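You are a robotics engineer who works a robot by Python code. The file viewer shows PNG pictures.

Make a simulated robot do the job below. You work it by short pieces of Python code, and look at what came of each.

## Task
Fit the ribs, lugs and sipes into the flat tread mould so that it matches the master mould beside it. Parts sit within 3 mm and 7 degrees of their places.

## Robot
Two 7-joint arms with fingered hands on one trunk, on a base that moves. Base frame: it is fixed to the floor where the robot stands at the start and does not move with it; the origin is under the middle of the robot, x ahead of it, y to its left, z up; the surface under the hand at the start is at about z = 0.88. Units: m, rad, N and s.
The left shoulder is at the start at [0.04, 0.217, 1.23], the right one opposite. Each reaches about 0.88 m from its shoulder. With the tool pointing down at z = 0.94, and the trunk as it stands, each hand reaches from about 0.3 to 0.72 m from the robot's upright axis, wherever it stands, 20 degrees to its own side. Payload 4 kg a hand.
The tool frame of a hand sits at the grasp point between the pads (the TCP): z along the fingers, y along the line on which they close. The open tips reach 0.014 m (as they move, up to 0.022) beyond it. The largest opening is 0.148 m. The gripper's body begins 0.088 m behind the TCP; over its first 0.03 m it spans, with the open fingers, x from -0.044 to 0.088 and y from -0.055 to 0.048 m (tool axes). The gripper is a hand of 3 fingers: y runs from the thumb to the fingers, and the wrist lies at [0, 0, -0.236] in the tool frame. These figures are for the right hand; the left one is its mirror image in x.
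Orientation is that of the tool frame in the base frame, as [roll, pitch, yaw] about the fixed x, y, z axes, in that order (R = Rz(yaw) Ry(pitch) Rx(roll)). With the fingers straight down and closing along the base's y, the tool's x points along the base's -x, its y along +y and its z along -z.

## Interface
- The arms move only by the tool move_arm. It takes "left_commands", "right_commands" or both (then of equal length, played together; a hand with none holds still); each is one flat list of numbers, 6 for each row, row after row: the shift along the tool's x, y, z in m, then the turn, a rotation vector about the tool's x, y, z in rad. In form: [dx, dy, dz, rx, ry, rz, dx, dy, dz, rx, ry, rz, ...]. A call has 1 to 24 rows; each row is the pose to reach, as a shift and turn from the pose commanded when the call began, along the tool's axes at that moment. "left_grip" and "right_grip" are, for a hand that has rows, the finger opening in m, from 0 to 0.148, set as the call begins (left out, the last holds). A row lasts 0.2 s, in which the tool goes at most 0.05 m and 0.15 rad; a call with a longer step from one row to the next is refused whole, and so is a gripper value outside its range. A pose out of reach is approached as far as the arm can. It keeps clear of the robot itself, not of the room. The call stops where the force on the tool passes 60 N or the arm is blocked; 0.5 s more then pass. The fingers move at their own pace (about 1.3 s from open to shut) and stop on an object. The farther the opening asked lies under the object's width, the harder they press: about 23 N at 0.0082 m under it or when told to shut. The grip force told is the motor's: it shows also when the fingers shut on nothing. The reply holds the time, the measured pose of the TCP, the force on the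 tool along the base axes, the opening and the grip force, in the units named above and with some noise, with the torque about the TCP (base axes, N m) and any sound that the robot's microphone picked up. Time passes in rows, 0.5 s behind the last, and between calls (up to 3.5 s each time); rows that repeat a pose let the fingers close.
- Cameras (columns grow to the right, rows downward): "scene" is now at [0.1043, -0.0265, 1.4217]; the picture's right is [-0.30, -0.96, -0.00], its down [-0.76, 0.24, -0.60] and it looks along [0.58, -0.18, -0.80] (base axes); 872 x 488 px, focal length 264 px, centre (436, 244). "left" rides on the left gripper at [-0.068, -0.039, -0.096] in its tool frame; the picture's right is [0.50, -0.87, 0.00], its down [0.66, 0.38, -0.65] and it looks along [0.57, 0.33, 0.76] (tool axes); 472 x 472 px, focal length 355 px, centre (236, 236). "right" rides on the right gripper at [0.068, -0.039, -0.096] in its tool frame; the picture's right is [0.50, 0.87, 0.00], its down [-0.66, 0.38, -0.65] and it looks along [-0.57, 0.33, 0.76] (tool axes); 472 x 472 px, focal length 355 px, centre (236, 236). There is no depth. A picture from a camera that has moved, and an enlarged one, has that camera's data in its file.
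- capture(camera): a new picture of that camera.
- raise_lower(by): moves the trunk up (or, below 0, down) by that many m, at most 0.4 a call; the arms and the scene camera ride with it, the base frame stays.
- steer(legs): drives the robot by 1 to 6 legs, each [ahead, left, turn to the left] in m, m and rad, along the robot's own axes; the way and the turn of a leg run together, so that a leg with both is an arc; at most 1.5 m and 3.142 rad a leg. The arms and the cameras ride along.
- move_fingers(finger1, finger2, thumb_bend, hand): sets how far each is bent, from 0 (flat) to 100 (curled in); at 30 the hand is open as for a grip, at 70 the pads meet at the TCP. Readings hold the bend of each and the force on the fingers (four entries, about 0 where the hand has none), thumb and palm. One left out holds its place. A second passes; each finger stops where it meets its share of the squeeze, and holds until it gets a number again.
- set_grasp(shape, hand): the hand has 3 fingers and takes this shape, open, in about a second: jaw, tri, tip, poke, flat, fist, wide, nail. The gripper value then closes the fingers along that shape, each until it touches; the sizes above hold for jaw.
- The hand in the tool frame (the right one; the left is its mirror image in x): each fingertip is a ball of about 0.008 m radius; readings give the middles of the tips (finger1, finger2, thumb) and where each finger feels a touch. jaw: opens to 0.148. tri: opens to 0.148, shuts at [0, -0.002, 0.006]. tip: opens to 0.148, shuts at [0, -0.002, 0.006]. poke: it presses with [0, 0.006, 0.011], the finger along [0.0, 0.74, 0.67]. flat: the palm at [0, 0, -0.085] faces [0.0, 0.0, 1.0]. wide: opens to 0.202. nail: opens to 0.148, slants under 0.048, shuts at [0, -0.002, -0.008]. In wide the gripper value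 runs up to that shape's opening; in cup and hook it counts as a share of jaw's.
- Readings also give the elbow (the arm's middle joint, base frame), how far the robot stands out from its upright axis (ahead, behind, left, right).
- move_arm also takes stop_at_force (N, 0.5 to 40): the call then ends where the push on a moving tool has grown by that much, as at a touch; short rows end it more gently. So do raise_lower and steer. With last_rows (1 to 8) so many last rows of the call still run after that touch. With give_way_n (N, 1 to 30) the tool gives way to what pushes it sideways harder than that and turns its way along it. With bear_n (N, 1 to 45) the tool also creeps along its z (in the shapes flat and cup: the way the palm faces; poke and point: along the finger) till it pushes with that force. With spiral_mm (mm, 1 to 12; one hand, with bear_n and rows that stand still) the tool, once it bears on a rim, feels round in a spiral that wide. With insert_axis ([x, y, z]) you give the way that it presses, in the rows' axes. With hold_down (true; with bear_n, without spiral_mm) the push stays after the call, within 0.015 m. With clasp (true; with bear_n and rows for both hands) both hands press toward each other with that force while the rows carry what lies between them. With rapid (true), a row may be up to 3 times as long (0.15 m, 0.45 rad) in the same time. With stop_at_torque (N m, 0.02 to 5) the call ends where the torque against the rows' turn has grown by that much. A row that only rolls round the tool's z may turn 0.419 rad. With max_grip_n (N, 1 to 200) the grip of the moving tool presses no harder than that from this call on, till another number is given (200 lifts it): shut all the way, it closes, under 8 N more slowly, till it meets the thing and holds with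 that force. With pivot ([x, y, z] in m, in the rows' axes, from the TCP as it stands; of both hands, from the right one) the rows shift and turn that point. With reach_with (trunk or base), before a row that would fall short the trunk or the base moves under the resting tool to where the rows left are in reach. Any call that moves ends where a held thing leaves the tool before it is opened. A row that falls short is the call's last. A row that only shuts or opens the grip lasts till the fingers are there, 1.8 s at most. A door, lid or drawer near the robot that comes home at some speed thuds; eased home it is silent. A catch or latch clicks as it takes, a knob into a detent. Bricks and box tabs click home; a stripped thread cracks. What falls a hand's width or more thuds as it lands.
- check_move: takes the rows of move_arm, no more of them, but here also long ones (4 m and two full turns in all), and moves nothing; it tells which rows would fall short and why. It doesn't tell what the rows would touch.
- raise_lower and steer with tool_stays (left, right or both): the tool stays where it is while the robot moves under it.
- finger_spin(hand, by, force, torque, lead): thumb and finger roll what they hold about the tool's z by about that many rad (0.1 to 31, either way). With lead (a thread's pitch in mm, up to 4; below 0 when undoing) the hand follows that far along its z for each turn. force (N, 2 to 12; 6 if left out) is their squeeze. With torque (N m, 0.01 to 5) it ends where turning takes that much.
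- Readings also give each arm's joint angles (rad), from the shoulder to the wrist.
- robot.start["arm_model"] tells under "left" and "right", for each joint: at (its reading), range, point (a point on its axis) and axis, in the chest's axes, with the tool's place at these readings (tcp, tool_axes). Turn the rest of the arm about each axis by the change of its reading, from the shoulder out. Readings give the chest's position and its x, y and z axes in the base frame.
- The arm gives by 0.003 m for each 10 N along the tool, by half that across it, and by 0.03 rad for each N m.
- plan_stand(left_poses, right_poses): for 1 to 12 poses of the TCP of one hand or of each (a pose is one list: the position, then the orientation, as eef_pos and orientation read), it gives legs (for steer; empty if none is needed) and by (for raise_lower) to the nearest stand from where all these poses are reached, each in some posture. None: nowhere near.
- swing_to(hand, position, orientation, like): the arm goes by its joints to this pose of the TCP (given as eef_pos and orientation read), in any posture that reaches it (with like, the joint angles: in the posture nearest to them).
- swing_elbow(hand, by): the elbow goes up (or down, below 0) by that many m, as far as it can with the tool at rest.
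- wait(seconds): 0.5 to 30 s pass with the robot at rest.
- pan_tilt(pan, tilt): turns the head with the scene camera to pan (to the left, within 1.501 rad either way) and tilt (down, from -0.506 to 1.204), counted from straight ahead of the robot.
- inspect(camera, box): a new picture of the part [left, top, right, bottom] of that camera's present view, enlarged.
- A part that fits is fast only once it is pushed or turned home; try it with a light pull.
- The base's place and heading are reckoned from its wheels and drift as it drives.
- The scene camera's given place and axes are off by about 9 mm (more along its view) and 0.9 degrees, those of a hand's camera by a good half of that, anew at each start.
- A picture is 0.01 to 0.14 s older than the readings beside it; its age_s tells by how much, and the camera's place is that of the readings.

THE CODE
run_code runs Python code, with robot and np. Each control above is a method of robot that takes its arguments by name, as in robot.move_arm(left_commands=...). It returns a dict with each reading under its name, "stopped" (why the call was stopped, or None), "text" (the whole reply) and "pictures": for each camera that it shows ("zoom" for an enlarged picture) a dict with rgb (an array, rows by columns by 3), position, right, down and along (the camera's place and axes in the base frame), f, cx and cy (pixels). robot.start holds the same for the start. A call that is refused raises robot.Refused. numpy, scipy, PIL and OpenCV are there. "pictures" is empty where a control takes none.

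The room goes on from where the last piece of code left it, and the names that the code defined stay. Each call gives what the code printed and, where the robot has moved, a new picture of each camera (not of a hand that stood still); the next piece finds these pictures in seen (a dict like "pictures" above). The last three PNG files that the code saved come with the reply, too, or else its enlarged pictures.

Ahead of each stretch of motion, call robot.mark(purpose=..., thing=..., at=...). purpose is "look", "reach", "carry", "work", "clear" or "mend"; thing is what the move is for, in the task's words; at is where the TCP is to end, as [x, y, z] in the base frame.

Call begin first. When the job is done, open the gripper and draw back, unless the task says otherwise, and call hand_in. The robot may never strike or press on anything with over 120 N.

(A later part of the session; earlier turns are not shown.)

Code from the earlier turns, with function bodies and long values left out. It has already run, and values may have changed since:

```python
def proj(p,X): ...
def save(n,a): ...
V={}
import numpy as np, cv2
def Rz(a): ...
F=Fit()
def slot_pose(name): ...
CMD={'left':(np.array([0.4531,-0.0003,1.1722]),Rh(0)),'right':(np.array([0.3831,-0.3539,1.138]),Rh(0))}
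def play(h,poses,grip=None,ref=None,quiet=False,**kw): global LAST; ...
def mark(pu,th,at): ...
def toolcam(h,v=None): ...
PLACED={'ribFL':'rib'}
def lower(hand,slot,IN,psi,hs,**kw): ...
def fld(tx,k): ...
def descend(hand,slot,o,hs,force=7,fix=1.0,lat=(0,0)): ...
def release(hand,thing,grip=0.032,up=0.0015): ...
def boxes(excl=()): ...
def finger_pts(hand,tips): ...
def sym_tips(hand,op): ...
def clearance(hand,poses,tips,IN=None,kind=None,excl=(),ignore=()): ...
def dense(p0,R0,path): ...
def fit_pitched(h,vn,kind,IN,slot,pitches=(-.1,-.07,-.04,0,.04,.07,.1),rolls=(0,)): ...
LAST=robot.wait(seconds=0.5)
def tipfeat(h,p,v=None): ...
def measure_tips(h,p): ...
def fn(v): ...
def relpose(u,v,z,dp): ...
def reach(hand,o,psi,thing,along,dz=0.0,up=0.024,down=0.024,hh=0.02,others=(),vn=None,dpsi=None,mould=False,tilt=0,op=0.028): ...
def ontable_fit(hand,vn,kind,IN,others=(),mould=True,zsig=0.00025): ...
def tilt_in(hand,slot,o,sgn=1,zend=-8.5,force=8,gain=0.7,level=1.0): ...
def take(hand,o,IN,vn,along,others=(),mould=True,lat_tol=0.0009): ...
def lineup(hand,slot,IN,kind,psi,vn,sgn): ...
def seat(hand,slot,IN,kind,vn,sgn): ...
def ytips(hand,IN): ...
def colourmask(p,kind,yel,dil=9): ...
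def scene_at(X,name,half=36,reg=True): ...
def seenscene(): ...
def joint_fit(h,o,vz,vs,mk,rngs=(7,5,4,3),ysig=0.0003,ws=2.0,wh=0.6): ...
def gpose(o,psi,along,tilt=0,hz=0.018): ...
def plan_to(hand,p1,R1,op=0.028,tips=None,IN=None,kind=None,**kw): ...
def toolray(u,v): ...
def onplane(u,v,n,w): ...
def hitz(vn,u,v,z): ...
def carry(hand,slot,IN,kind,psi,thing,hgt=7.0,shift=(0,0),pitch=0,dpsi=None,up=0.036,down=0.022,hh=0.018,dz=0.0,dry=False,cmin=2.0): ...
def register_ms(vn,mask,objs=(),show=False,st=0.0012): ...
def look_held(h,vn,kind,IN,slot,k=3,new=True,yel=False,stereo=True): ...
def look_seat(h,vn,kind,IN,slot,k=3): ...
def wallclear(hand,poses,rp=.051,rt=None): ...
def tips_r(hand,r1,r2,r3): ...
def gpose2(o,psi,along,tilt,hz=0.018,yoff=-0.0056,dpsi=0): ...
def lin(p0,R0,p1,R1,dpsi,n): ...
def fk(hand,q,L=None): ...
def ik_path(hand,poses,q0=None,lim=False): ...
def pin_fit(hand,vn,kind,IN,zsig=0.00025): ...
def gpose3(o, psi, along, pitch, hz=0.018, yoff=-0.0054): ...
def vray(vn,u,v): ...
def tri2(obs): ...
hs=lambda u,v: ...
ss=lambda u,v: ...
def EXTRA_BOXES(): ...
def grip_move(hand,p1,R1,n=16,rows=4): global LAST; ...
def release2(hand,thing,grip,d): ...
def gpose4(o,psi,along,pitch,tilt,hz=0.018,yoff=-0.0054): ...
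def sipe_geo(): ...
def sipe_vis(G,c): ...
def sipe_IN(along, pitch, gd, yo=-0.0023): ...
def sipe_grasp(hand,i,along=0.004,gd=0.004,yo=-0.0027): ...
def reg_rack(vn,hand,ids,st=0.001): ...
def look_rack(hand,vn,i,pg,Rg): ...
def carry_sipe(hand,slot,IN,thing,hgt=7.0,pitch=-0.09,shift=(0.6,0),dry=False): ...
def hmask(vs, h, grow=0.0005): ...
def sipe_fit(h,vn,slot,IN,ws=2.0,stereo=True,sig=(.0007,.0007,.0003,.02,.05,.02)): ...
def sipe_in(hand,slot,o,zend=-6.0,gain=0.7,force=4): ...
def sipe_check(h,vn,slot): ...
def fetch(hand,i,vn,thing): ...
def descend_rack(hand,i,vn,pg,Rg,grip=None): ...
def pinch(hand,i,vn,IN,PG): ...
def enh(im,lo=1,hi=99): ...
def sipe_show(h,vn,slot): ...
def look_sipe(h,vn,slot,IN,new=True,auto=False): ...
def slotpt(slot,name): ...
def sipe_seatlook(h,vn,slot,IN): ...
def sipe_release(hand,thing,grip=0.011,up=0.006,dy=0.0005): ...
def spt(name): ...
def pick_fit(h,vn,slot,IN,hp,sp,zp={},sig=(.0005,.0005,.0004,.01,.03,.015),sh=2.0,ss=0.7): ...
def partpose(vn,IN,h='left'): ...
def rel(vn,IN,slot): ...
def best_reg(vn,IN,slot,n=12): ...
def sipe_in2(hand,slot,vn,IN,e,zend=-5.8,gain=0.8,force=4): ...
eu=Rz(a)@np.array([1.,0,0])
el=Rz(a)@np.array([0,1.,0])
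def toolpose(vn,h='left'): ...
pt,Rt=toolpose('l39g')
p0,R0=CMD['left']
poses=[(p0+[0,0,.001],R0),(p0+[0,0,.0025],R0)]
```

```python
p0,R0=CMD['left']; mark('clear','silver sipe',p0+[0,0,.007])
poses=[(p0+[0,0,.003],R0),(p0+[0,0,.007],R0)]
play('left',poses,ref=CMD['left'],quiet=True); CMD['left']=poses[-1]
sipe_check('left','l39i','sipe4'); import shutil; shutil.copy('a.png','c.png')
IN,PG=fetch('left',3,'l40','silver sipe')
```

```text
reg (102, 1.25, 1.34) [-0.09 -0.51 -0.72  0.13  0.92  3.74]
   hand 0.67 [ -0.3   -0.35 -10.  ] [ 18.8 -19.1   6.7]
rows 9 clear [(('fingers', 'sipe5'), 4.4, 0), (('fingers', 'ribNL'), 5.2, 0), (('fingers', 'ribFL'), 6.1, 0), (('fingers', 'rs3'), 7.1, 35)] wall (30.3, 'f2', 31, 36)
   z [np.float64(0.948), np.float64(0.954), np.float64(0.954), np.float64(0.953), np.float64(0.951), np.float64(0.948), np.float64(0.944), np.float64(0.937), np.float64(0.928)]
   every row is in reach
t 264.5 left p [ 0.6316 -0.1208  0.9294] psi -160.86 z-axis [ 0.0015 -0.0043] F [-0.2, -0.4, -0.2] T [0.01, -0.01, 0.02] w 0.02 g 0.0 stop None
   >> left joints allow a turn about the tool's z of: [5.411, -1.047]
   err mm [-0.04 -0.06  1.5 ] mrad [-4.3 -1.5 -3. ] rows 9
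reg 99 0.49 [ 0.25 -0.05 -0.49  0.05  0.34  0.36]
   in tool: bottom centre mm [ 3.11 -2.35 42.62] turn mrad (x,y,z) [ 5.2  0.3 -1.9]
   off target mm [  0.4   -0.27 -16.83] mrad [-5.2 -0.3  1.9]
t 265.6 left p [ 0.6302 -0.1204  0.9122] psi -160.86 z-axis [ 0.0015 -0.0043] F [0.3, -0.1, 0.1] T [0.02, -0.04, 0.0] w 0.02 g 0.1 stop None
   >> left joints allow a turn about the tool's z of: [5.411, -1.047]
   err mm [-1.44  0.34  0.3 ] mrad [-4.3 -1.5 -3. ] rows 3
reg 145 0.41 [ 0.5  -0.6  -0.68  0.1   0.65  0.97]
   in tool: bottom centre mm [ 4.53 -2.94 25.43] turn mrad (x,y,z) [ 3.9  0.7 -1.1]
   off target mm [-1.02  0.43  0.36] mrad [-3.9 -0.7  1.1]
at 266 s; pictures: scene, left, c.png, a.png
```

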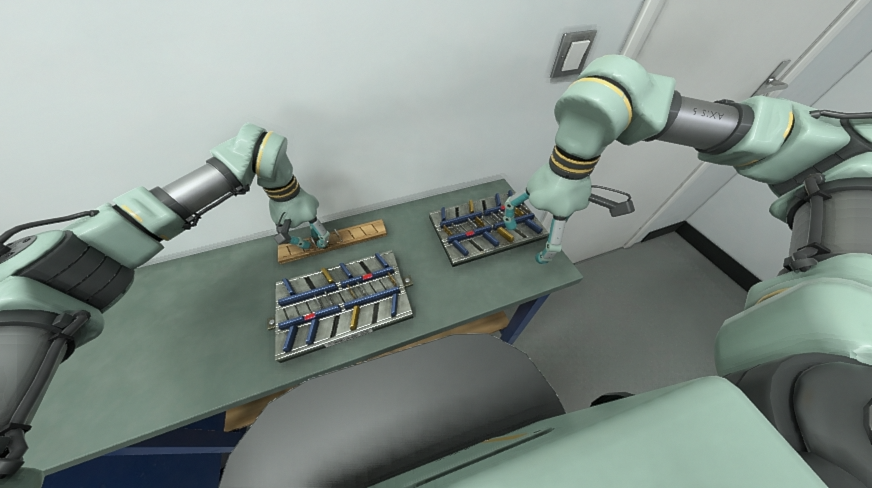

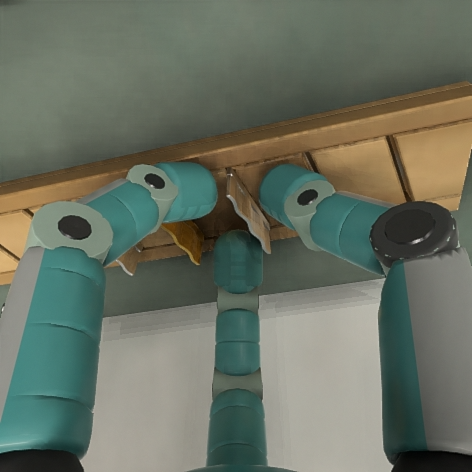

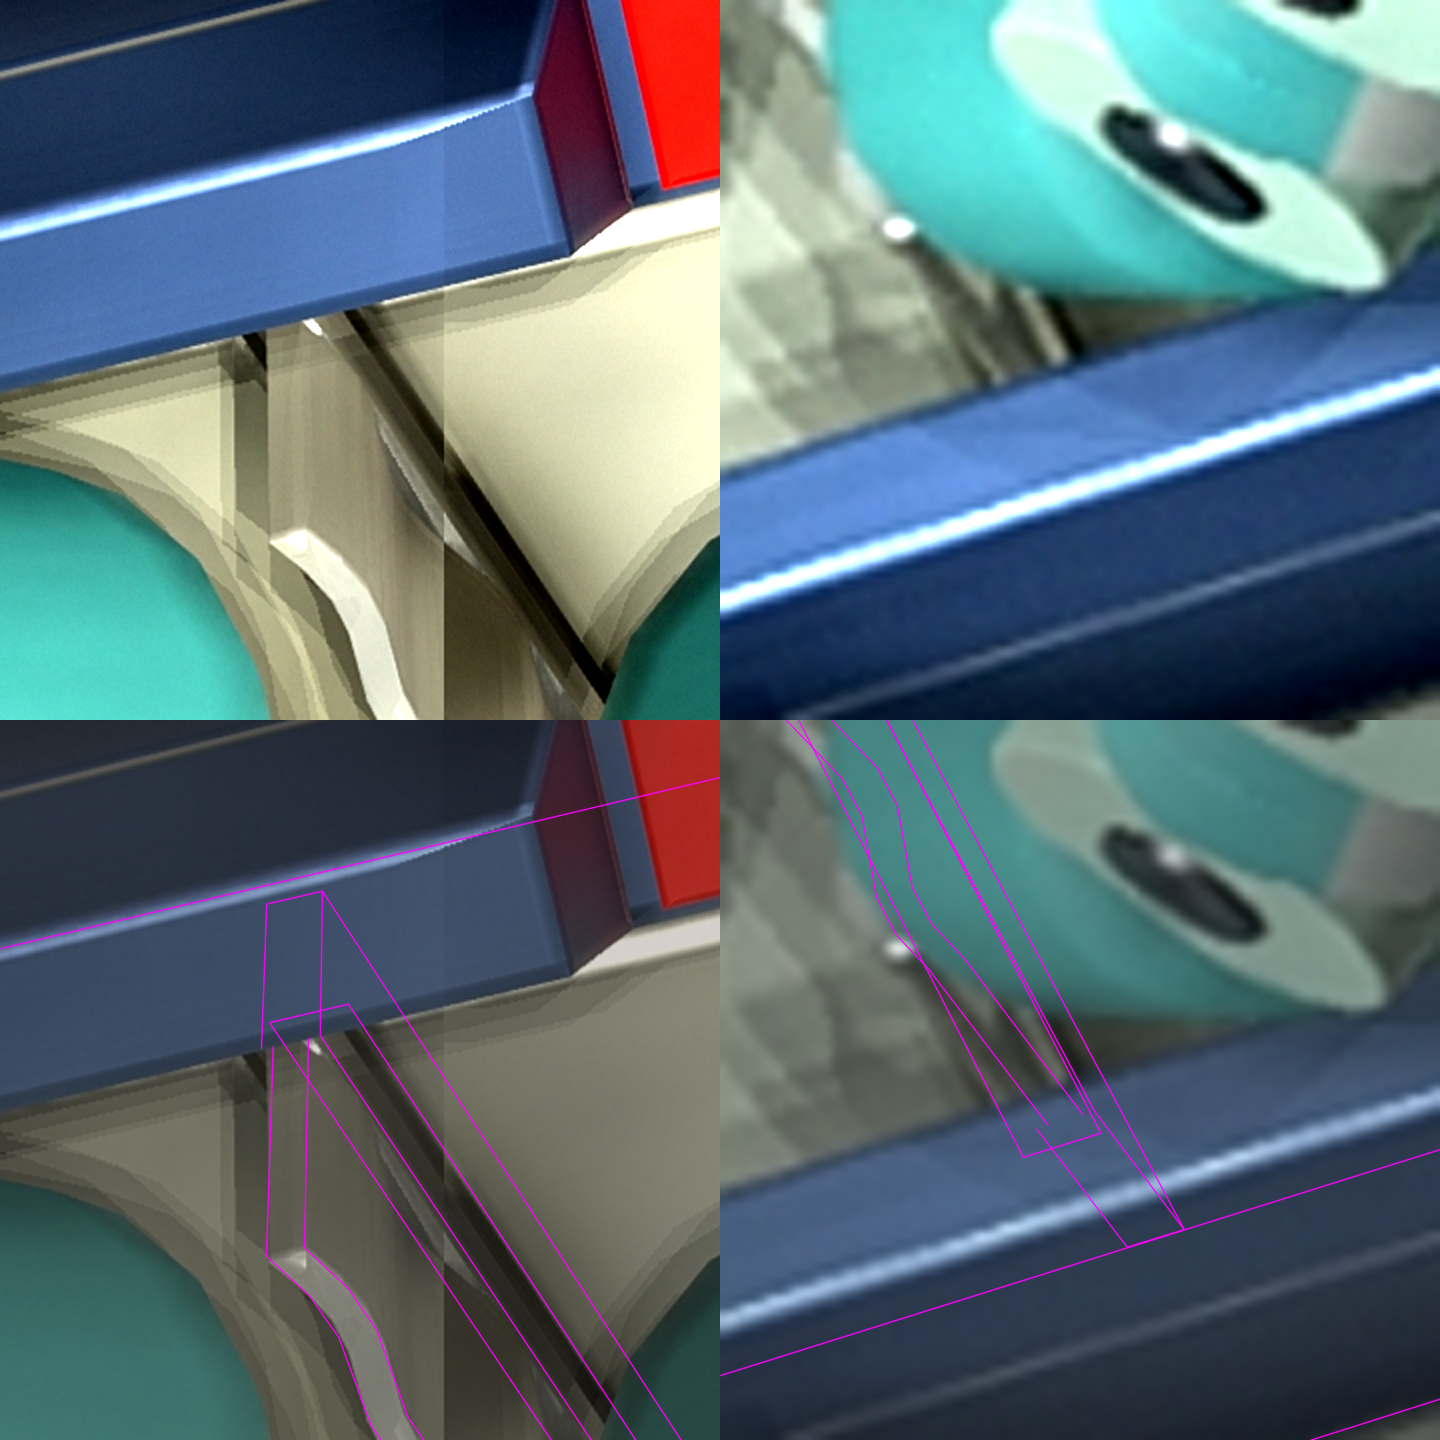

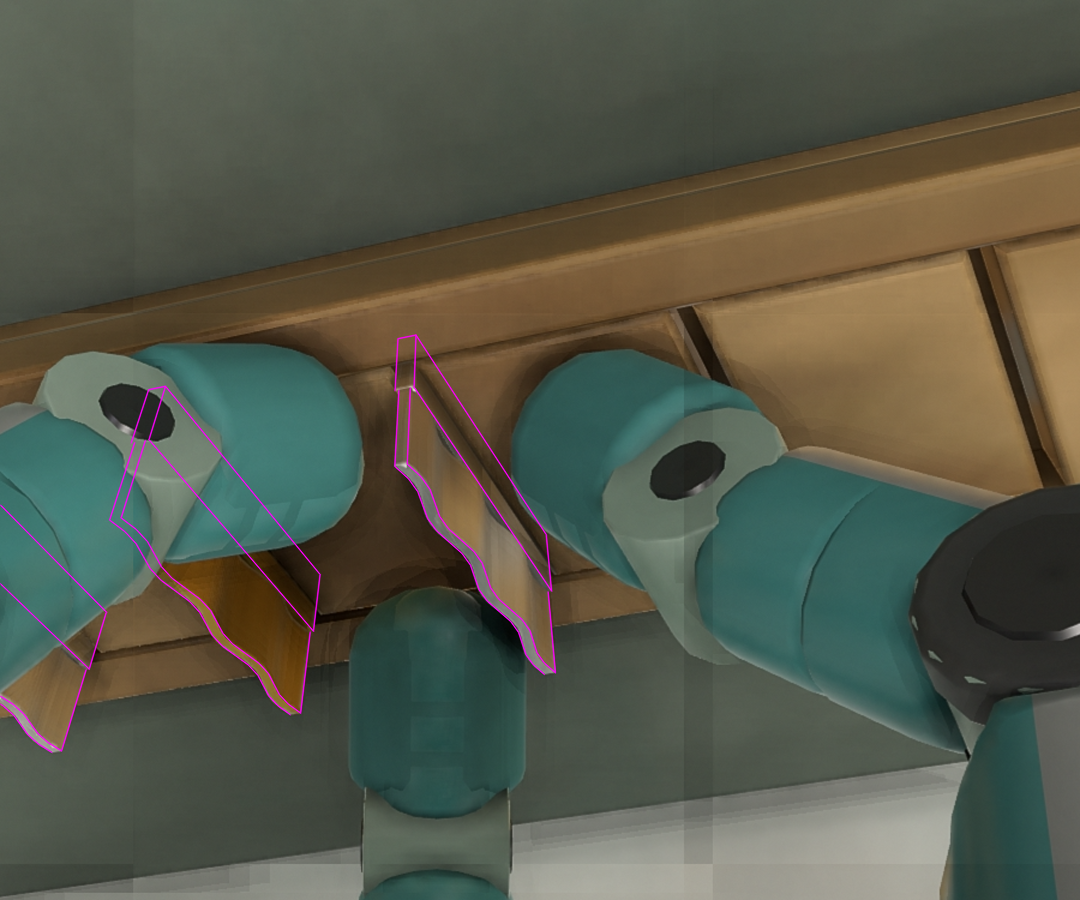

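```python
IN=pinch('left',3,'l41',IN,PG)
```

```text
t 267.2 left p [ 0.63   -0.1201  0.9122] psi -160.86 z-axis [ 0.0015 -0.0043] F [0.1, -0.1, 0.1] T [0.0, -0.03, -0.02] w 0.0023 g 14.1 stop None
   tips [[-0.0055, 0.0041, 0.0054], [0.0061, 0.004, 0.0056], [-0.0004, -0.0093, 0.0047]] [0.1, 0.1, 0.0, 0.0, 12.9, 0.0] [None, None, [0.0006, -0.0036, 0.005]]
   shift [0. 0. 0.] [-0.11, 0.15, 0.07]
   reg 31 0.37 [ 0.29 -0.49 -0.48  0.01  0.11  0.22]
   fit (36, np.float64(0.43)) [  1.    0.    0.4  17.5 -15.5   2.4]
   in tool: bottom centre mm [ 5.73 -2.12 25.25] turn mrad (x,y,z) [-11.3  -1.9 -19.4]
at 267 s; pictures: scene, left, b.png
```

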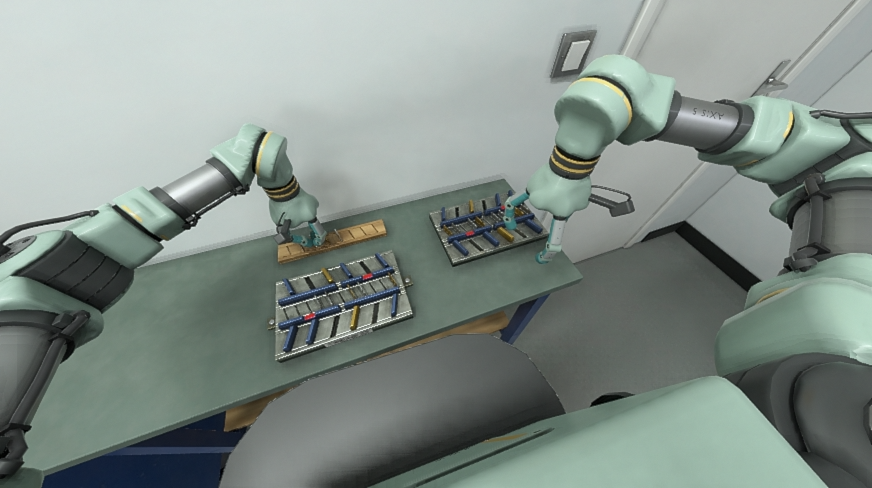

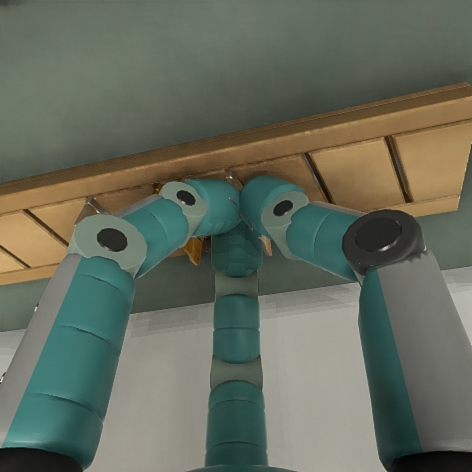

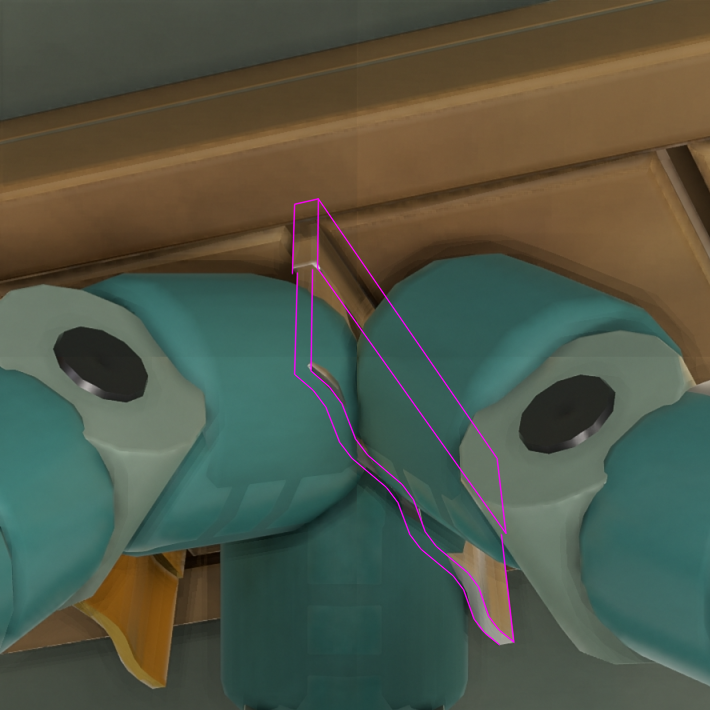

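```python
IN=(IN[0],IN[1]+np.array([-.0005,0,0]))
carry_sipe('left','sipe10',IN,'silver sipe')
IN=look_sipe('left','l41a','sipe10',IN)
print(best_reg('l41a',IN,'sipe10')); print(LAST['left_joint angles'])
```

```text
12 [(('part', 'ribFR'), 5.1, 37), (('part', 'plate'), 5.5, 38), (('part', 'ribNR'), 6.3, 36), (('fingers', 'ribNR'), 7.8, 38)] (33.9, 'wrist', 0, 48) [0.916, 0.924, 0.94, 0.955, 0.957, 0.957, 0.957, 0.956, 0.955, 0.953, 0.945, 0.935]
t 270.1 left p [ 0.4595 -0.2625  0.9339] psi -161.23 z-axis [0.0757 0.0442] F [0.2, -0.5, -0.8] T [0.0, 0.01, 0.01] w 0.0023 g 13.9 stop None
   >> left joints allow a turn about the tool's z of: [6.283, -0.349]
   err mm [ 0.29 -0.12 -1.38] mrad [2.4 6.9 5.8] rows 12
   tips [[-0.0055, 0.0041, 0.0054], [0.0061, 0.004, 0.0056], [-0.0004, -0.0093, 0.0047]]
   reg (48, 0.57, 0.86) [-0.35  0.58  0.31  0.11  0.14 -1.14]
   true - cmd mm [ 0.02  0.25 -1.41] mrad [2.8 7.1 4. ]
   as before [0.55 0.38 5.56] [  5.2 -84.3   3.8] scene reg (22, 0.24, 0.51)
   reg (62, 0.82, 1.03) [-0.55 -0.32  7.25]
   reg (69, 1.09, 1.28) [-0.16  0.16  6.9 ]
   reg (65, 0.96, 1.15) [-0.28  0.14  7.18]
[-0.55 -0.32  7.25]
[1.311, 0.202, -1.459, 1.929, -2.646, 2.204, 2.805]
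at 270 s; pictures: scene, left, a.png
```

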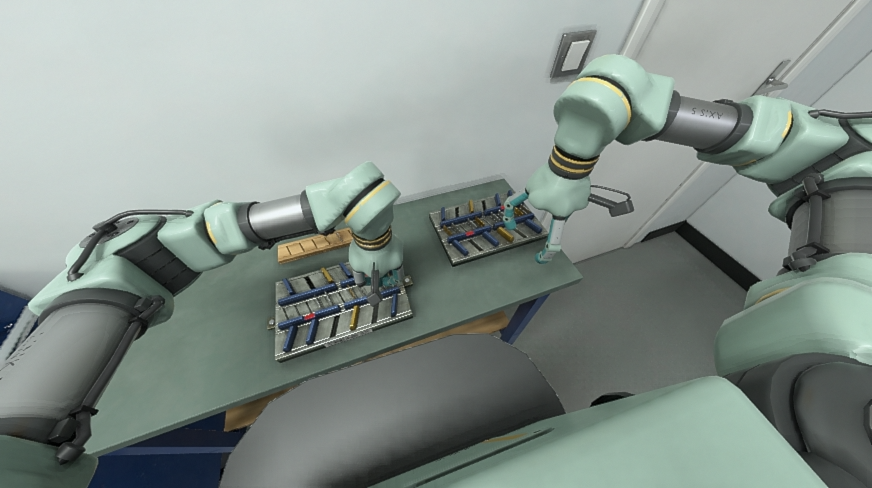

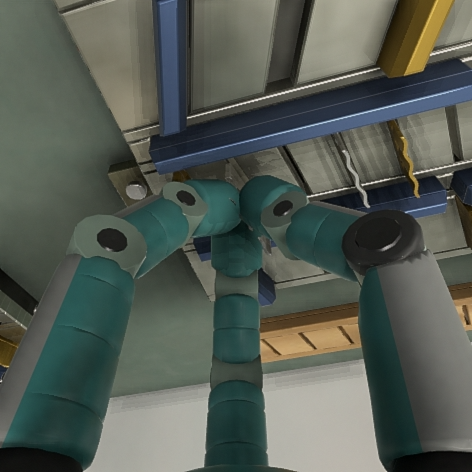

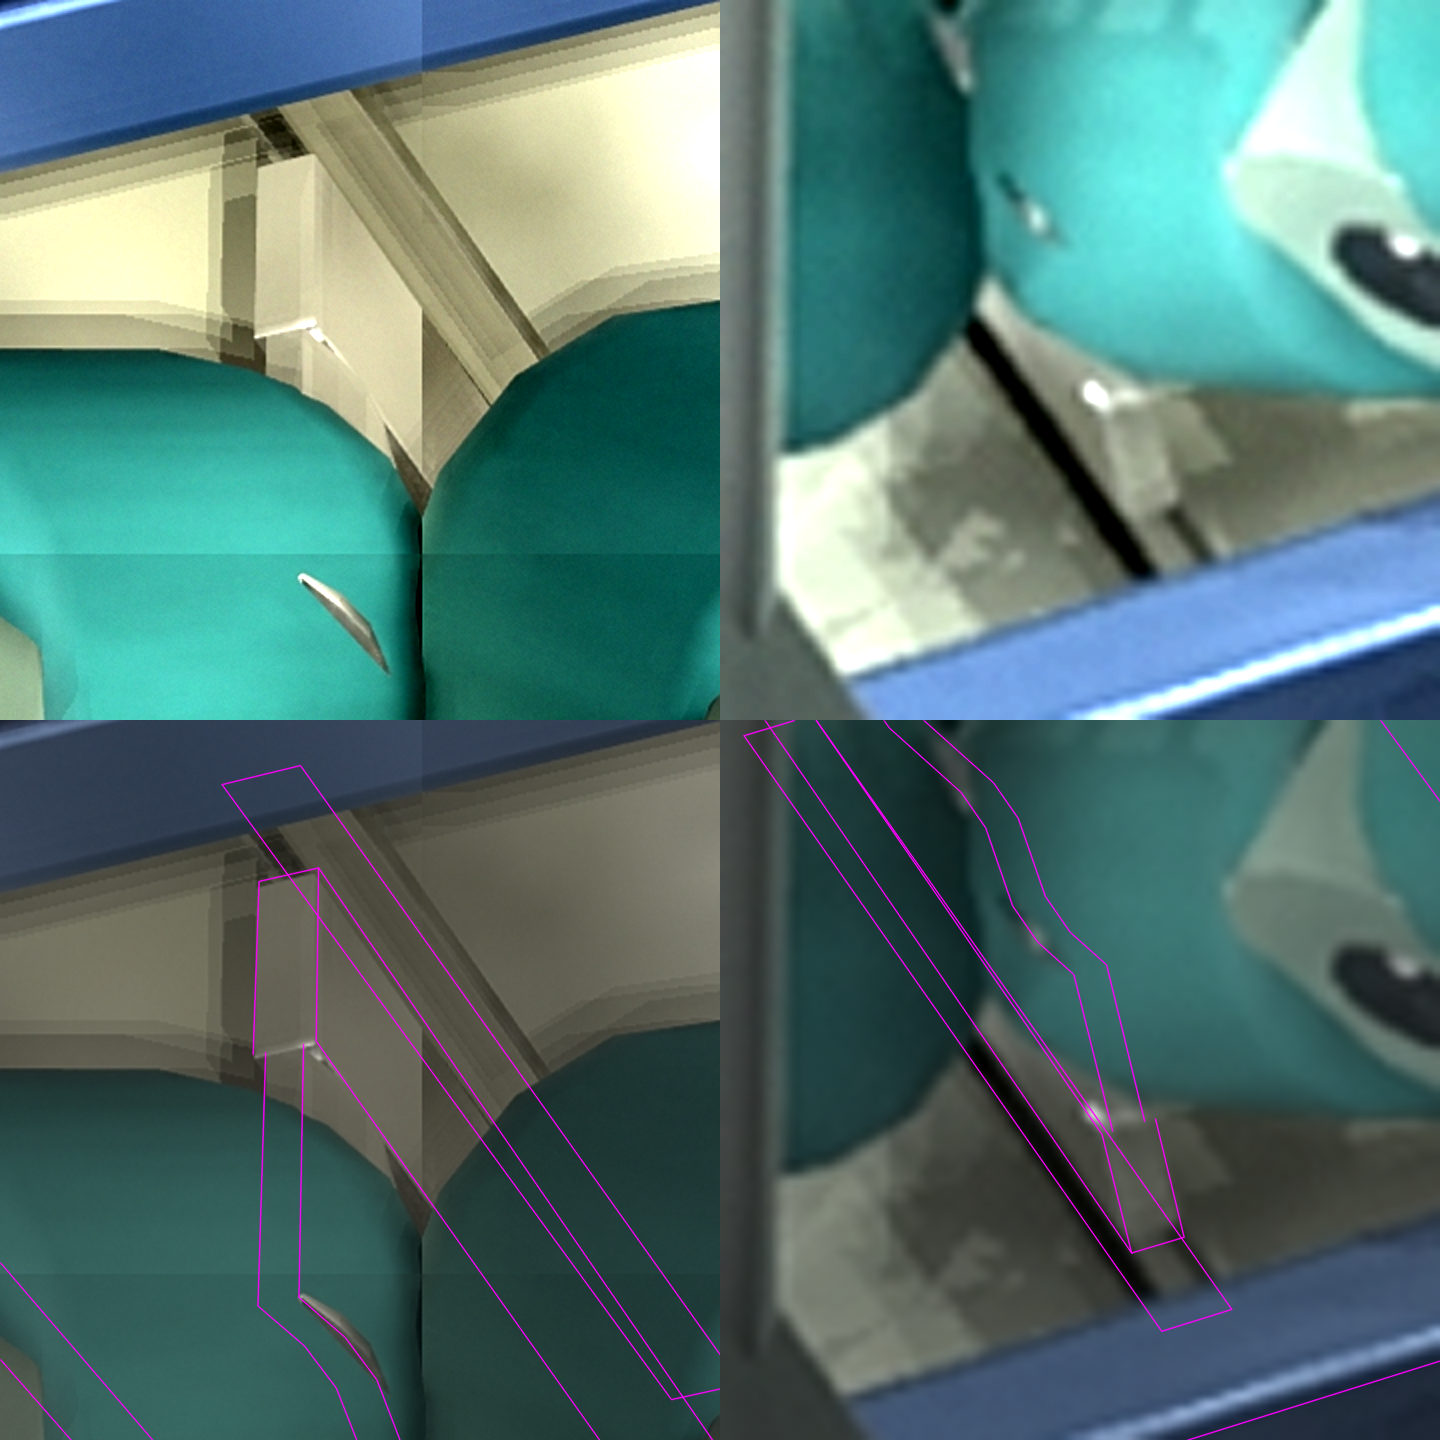

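```python
pid='n.'+V['l41a']['pid']; F.v[pid][:]=np.array([-0.35,0.58,0.31,0.11,0.14,-1.14])/1000
IN0=IN
IN=pick_fit('left','l41a','sipe10',IN0,dict(Br=(259,168),Bl=(316,155),Fr=(255,337),Fl=(314,320),Tl=(300,576),**{'Sl~':(432,231)}),dict(Fl=(1101,408),Fr=(1152,395),Bl=(1126,521),Br=(1177,506)),sig=(.0006,.0004,.0004,.015,.03,.015))
c,a=slot_pose('sipe10')
p=V['l41as']; uv=proj(p,c+Rz(a)@np.array([-.015,0,0.005])); u,v=int(uv[0]),int(uv[1])
save('b.png',F.draw('l41as',['mould','h_l41a'],box=[u-200,v-130,u+150,v+150],sc=4))
save('a.png',F.draw('l41a',['mould','h_l41a'],box=[150,0,1416,900],sc=1.1))
```

```text
picked [1.18 0.35 5.77] [ -2.5 -92.9   6.1] res [-0.1 -0.2  0.5 -0.4 -0.5  0.1  0.5  0.8 -0.1 -0.3 -0.2 -0.5 -0.1 -0.1 -0.6  0.4  0.4  0.7  0.2  0.3 -0.1  0.2  0.2 -0.3 -0.6  0.4  0.2  0.2]
   near bottom end in slot frame (slot end -16.9) [-15.15   0.25   4.25]
   in tool: bottom centre mm [ 5.41 -2.01 25.19] turn mrad (x,y,z) [-18.9   6.8 -22.1]
at 270 s; pictures: b.png, a.png
```

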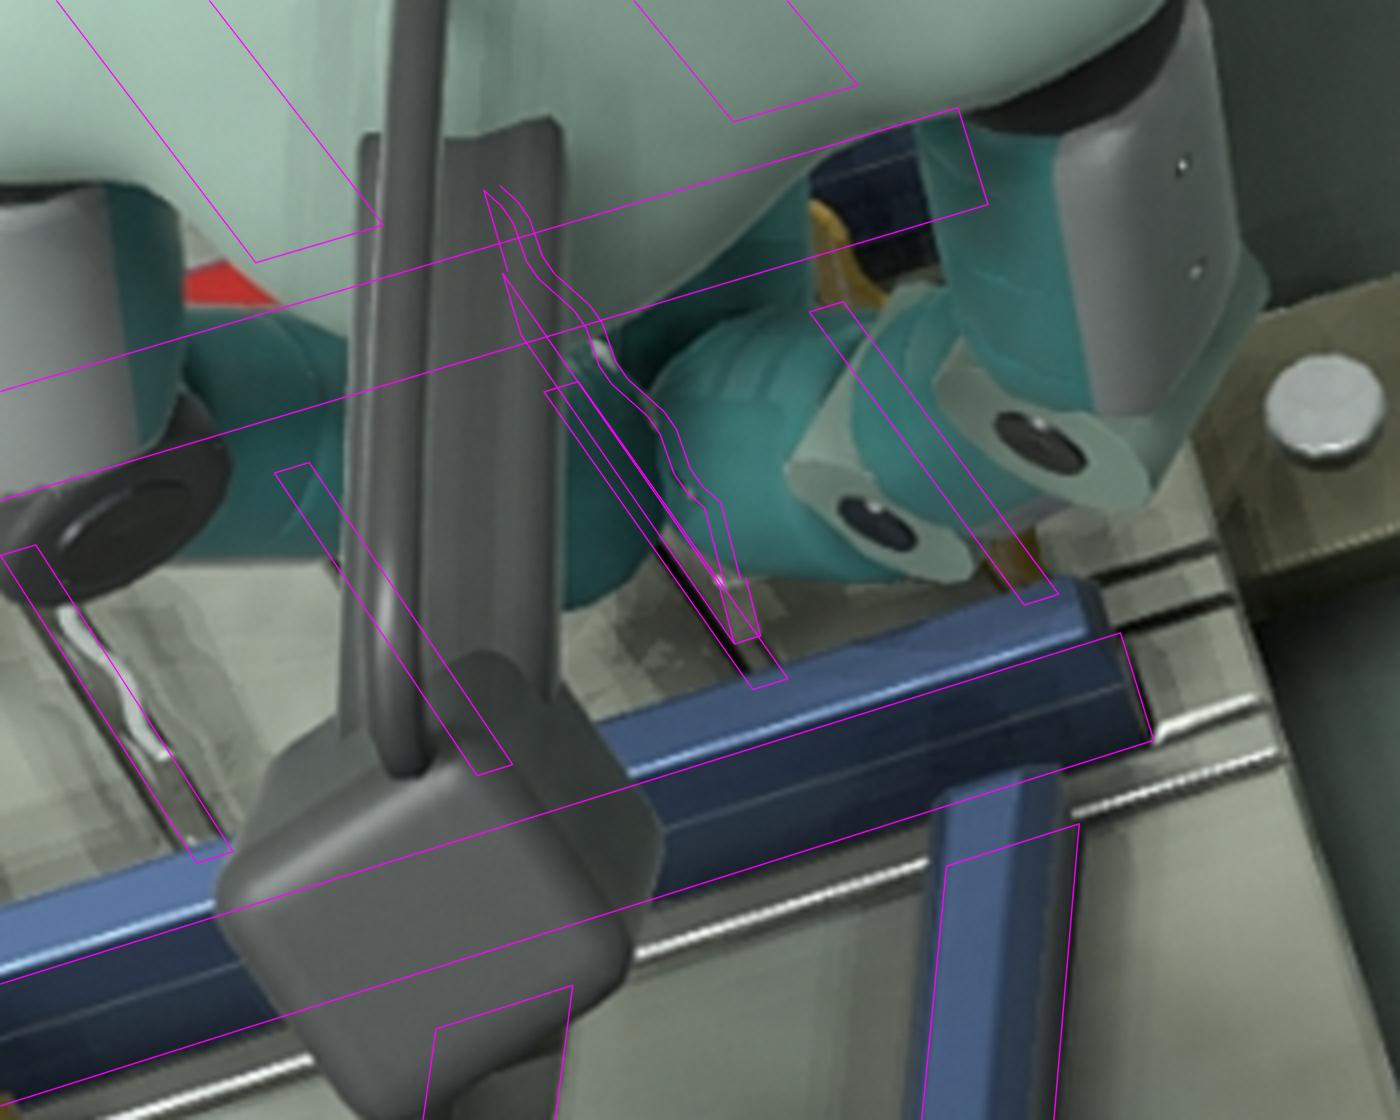

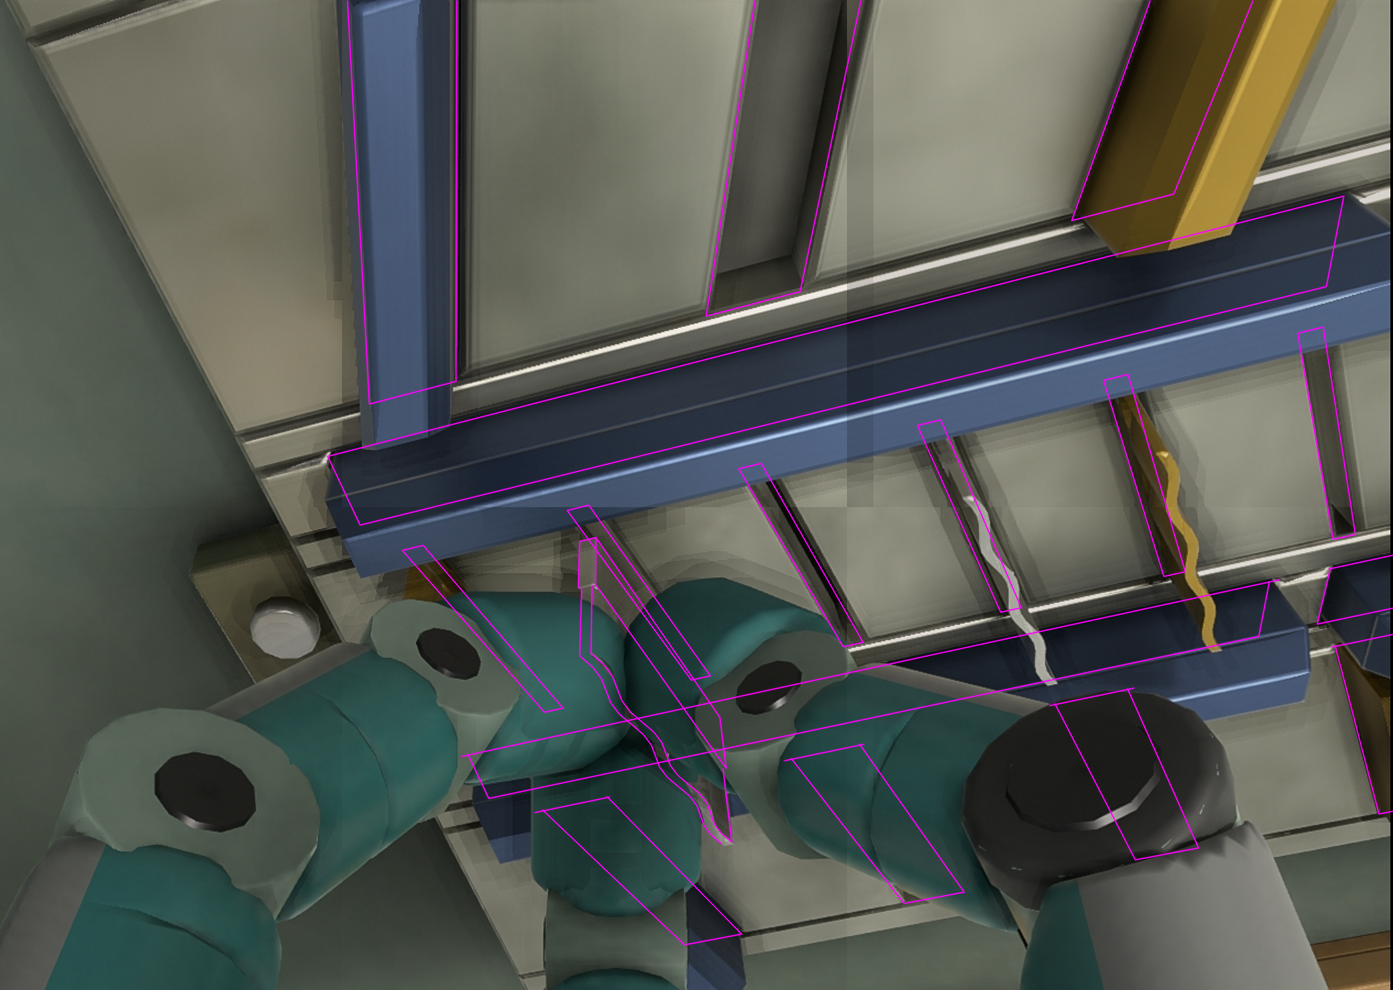

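```python
def nudge(slot,steps,hand='left',**kw):
    c,a=slot_pose(slot); p0,R0=CMD[hand]; poses=[(p0+Rz(a)@np.array(s,float)/1000,R0) for s in steps]
    play(hand,poses,ref=CMD[hand],**kw); CMD[hand]=poses[-1]
nudge('sipe10',[(-.15,-.15,-1.3),(-.3,-.25,-2.5)])
IN=look_sipe('left','l41b','sipe10',IN)
```

```text
t 271.0 left p [ 0.4592 -0.2637  0.9318] psi -161.24 z-axis [0.0789 0.0442] F [-0.8, -0.1, 0.0] T [-0.03, -0.03, -0.01] w 0.0023 g 13.6 stop None
   >> left joints allow a turn about the tool's z of: [6.283, -0.349]
   err mm [-0.23 -1.47  0.3 ] mrad [-0.4 -3.4  1.7] rows 2
   reg (46, 0.83, 1.01) [-0.01 -0.66  0.55  1.58 -1.4   2.74]
   true - cmd mm [ 0.01 -1.61  0.49] mrad [ 2.2 -2.6  4.9]
   as before [ 0.42 -1.34  3.79] [ -1.1 -96.1  10.9] scene reg (21, 0.33, 0.55)
at 271 s; pictures: scene, a.png
```

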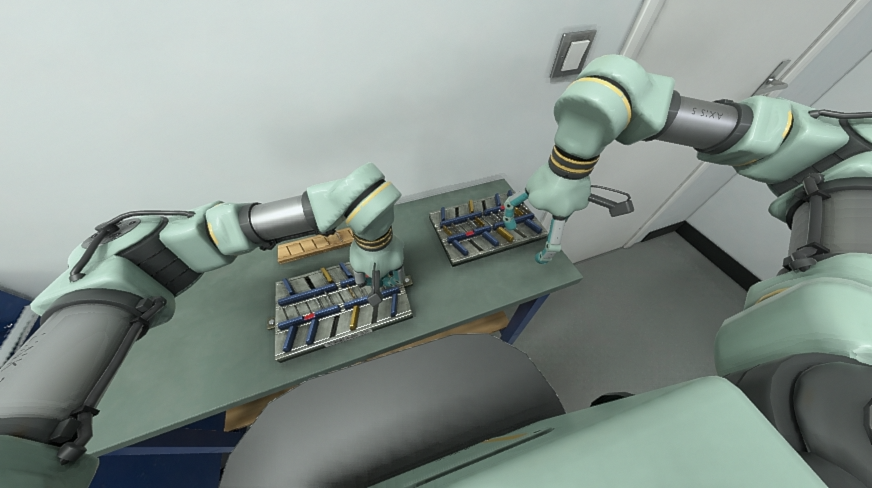

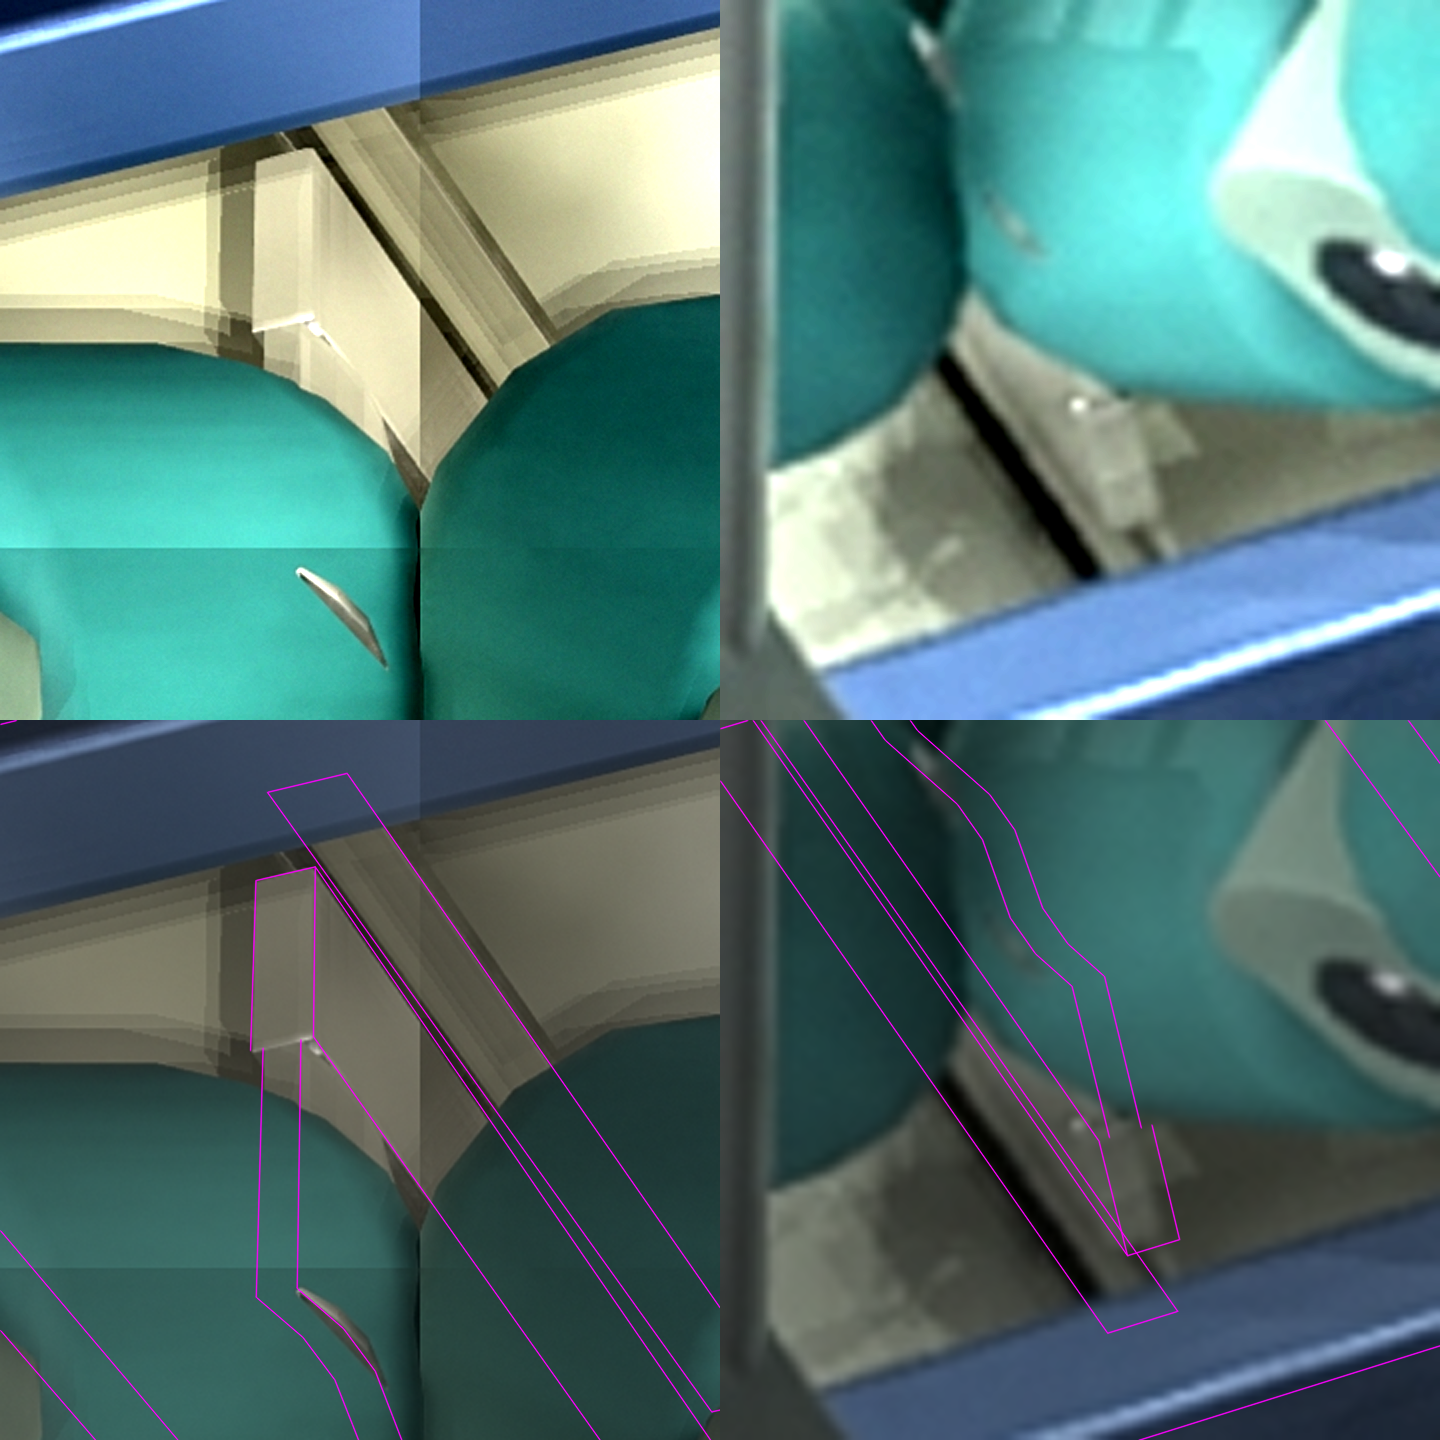

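```python
IN1=IN
IN=pick_fit('left','l41b','sipe10',IN1,dict(Br=(256,161),Bl=(314,148),Fr=(252,331),Fl=(313,314),Tl=(298,570),**{'Sl~':(458,229)}),dict(Fl=(1083,416),Fr=(1132,402),Bl=(1111,532),Br=(1161,518)),sig=(.0002,.0002,.0002,.005,.01,.005))
p=V['l41bs']; uv=proj(p,c+Rz(a)@np.array([-.015,0,0.005])); u,v=int(uv[0]),int(uv[1])
save('b.png',F.draw('l41bs',['mould','h_l41b'],box=[u-200,v-60,u+150,v+120],sc=4))
save('a.png',F.draw('l41b',['mould','h_l41b'],box=[350,100,1416,700],sc=1.3))
```

```text
picked [ 1.02 -0.84  4.05] [ -1.5 -95.6  10.9] res [ 0.1 -0.1  0.4 -0.3 -0.2 -0.   0.3  0.7 -0.  -0.3 -0.5 -0.2  0.2  0.5 -0.2  0.   0.   0.4 -0.4 -0.1 -0.   0.  -0.  -0.   0.1  0.4  0.7  0.4]
   near bottom end in slot frame (slot end -16.9) [-15.3   -1.01   2.48]
   in tool: bottom centre mm [ 5.39 -2.02 25.19] turn mrad (x,y,z) [-19.3   6.3 -22.1]
at 271 s; pictures: b.png, a.png
```

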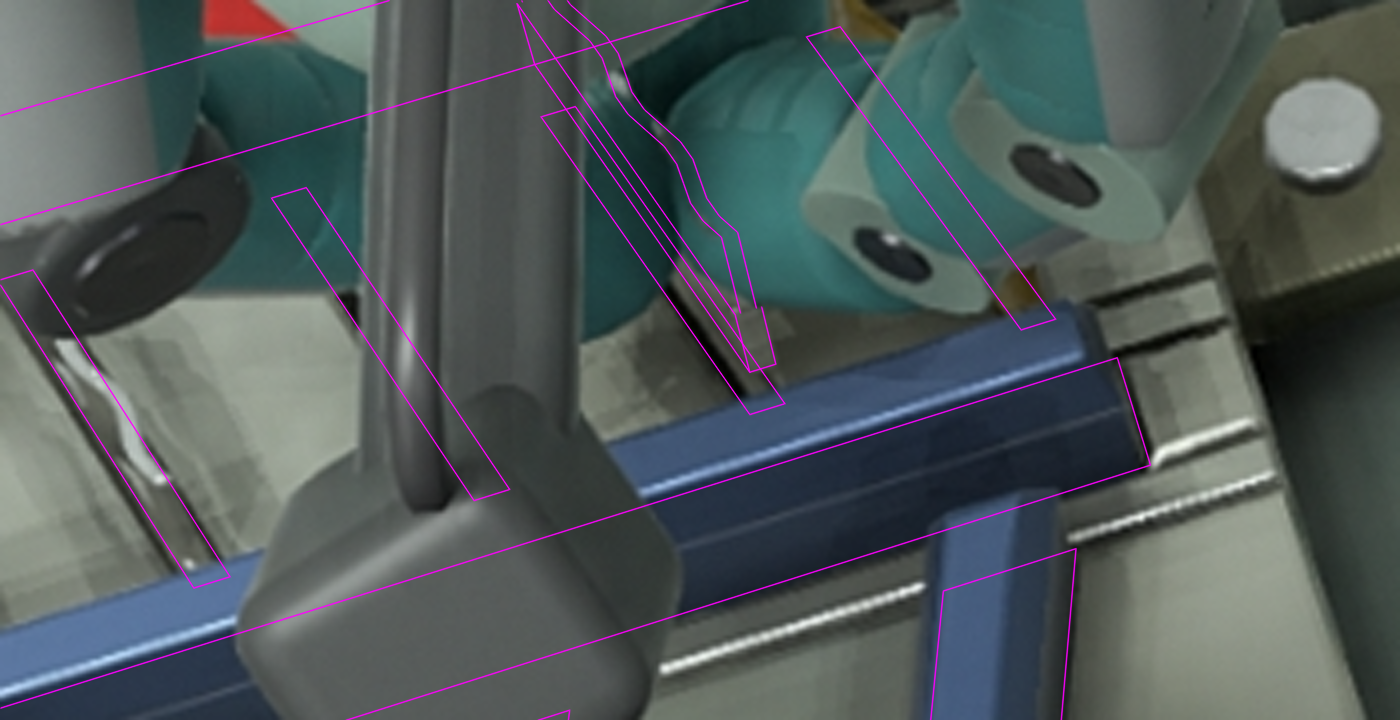

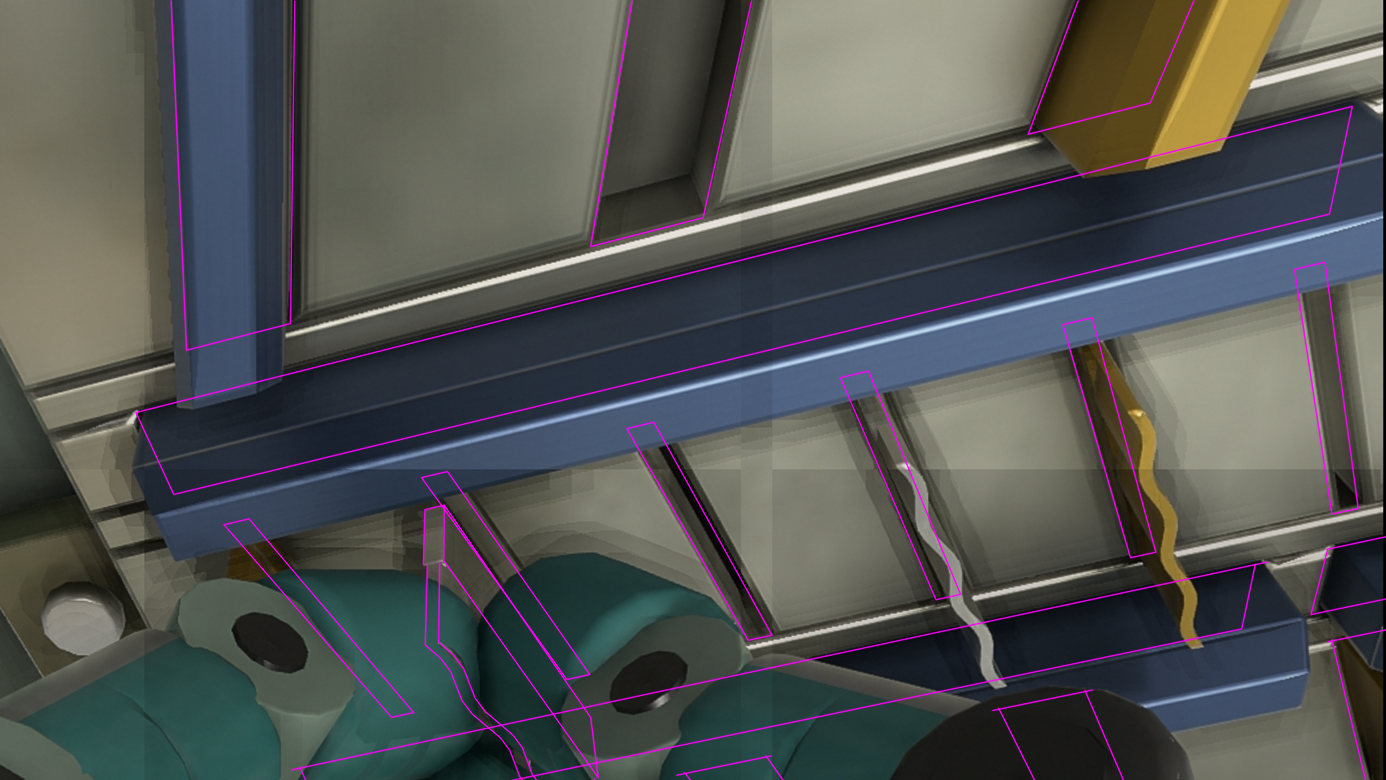

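```python
nudge('sipe10',[(-.15,.55,-1.2)])
IN=look_sipe('left','l41c','sipe10',IN)
```

```text
t 271.4 left p [ 0.4597 -0.2633  0.9302] psi -161.24 z-axis [0.0789 0.0442] F [-0.1, -0.7, -0.8] T [-0.01, 0.01, 0.0] w 0.0023 g 13.5 stop None
   >> left joints allow a turn about the tool's z of: [6.283, -0.349]
   err mm [ 0.16 -0.62 -0.85] mrad [-2.6 -0.8 -3.2] rows 1
   reg (51, 0.41, 0.81) [-1.26 -0.83  1.87  1.12 -0.46 -0.86]
   true - cmd mm [-0.85 -1.15  1.37] mrad [-1.1 -0.2 -3.4]
   as before [-0.31 -1.14  4.22] [ -2.8 -95.4   7.5] scene reg (21, 0.31, 0.5)
at 271 s; pictures: scene, a.png
```

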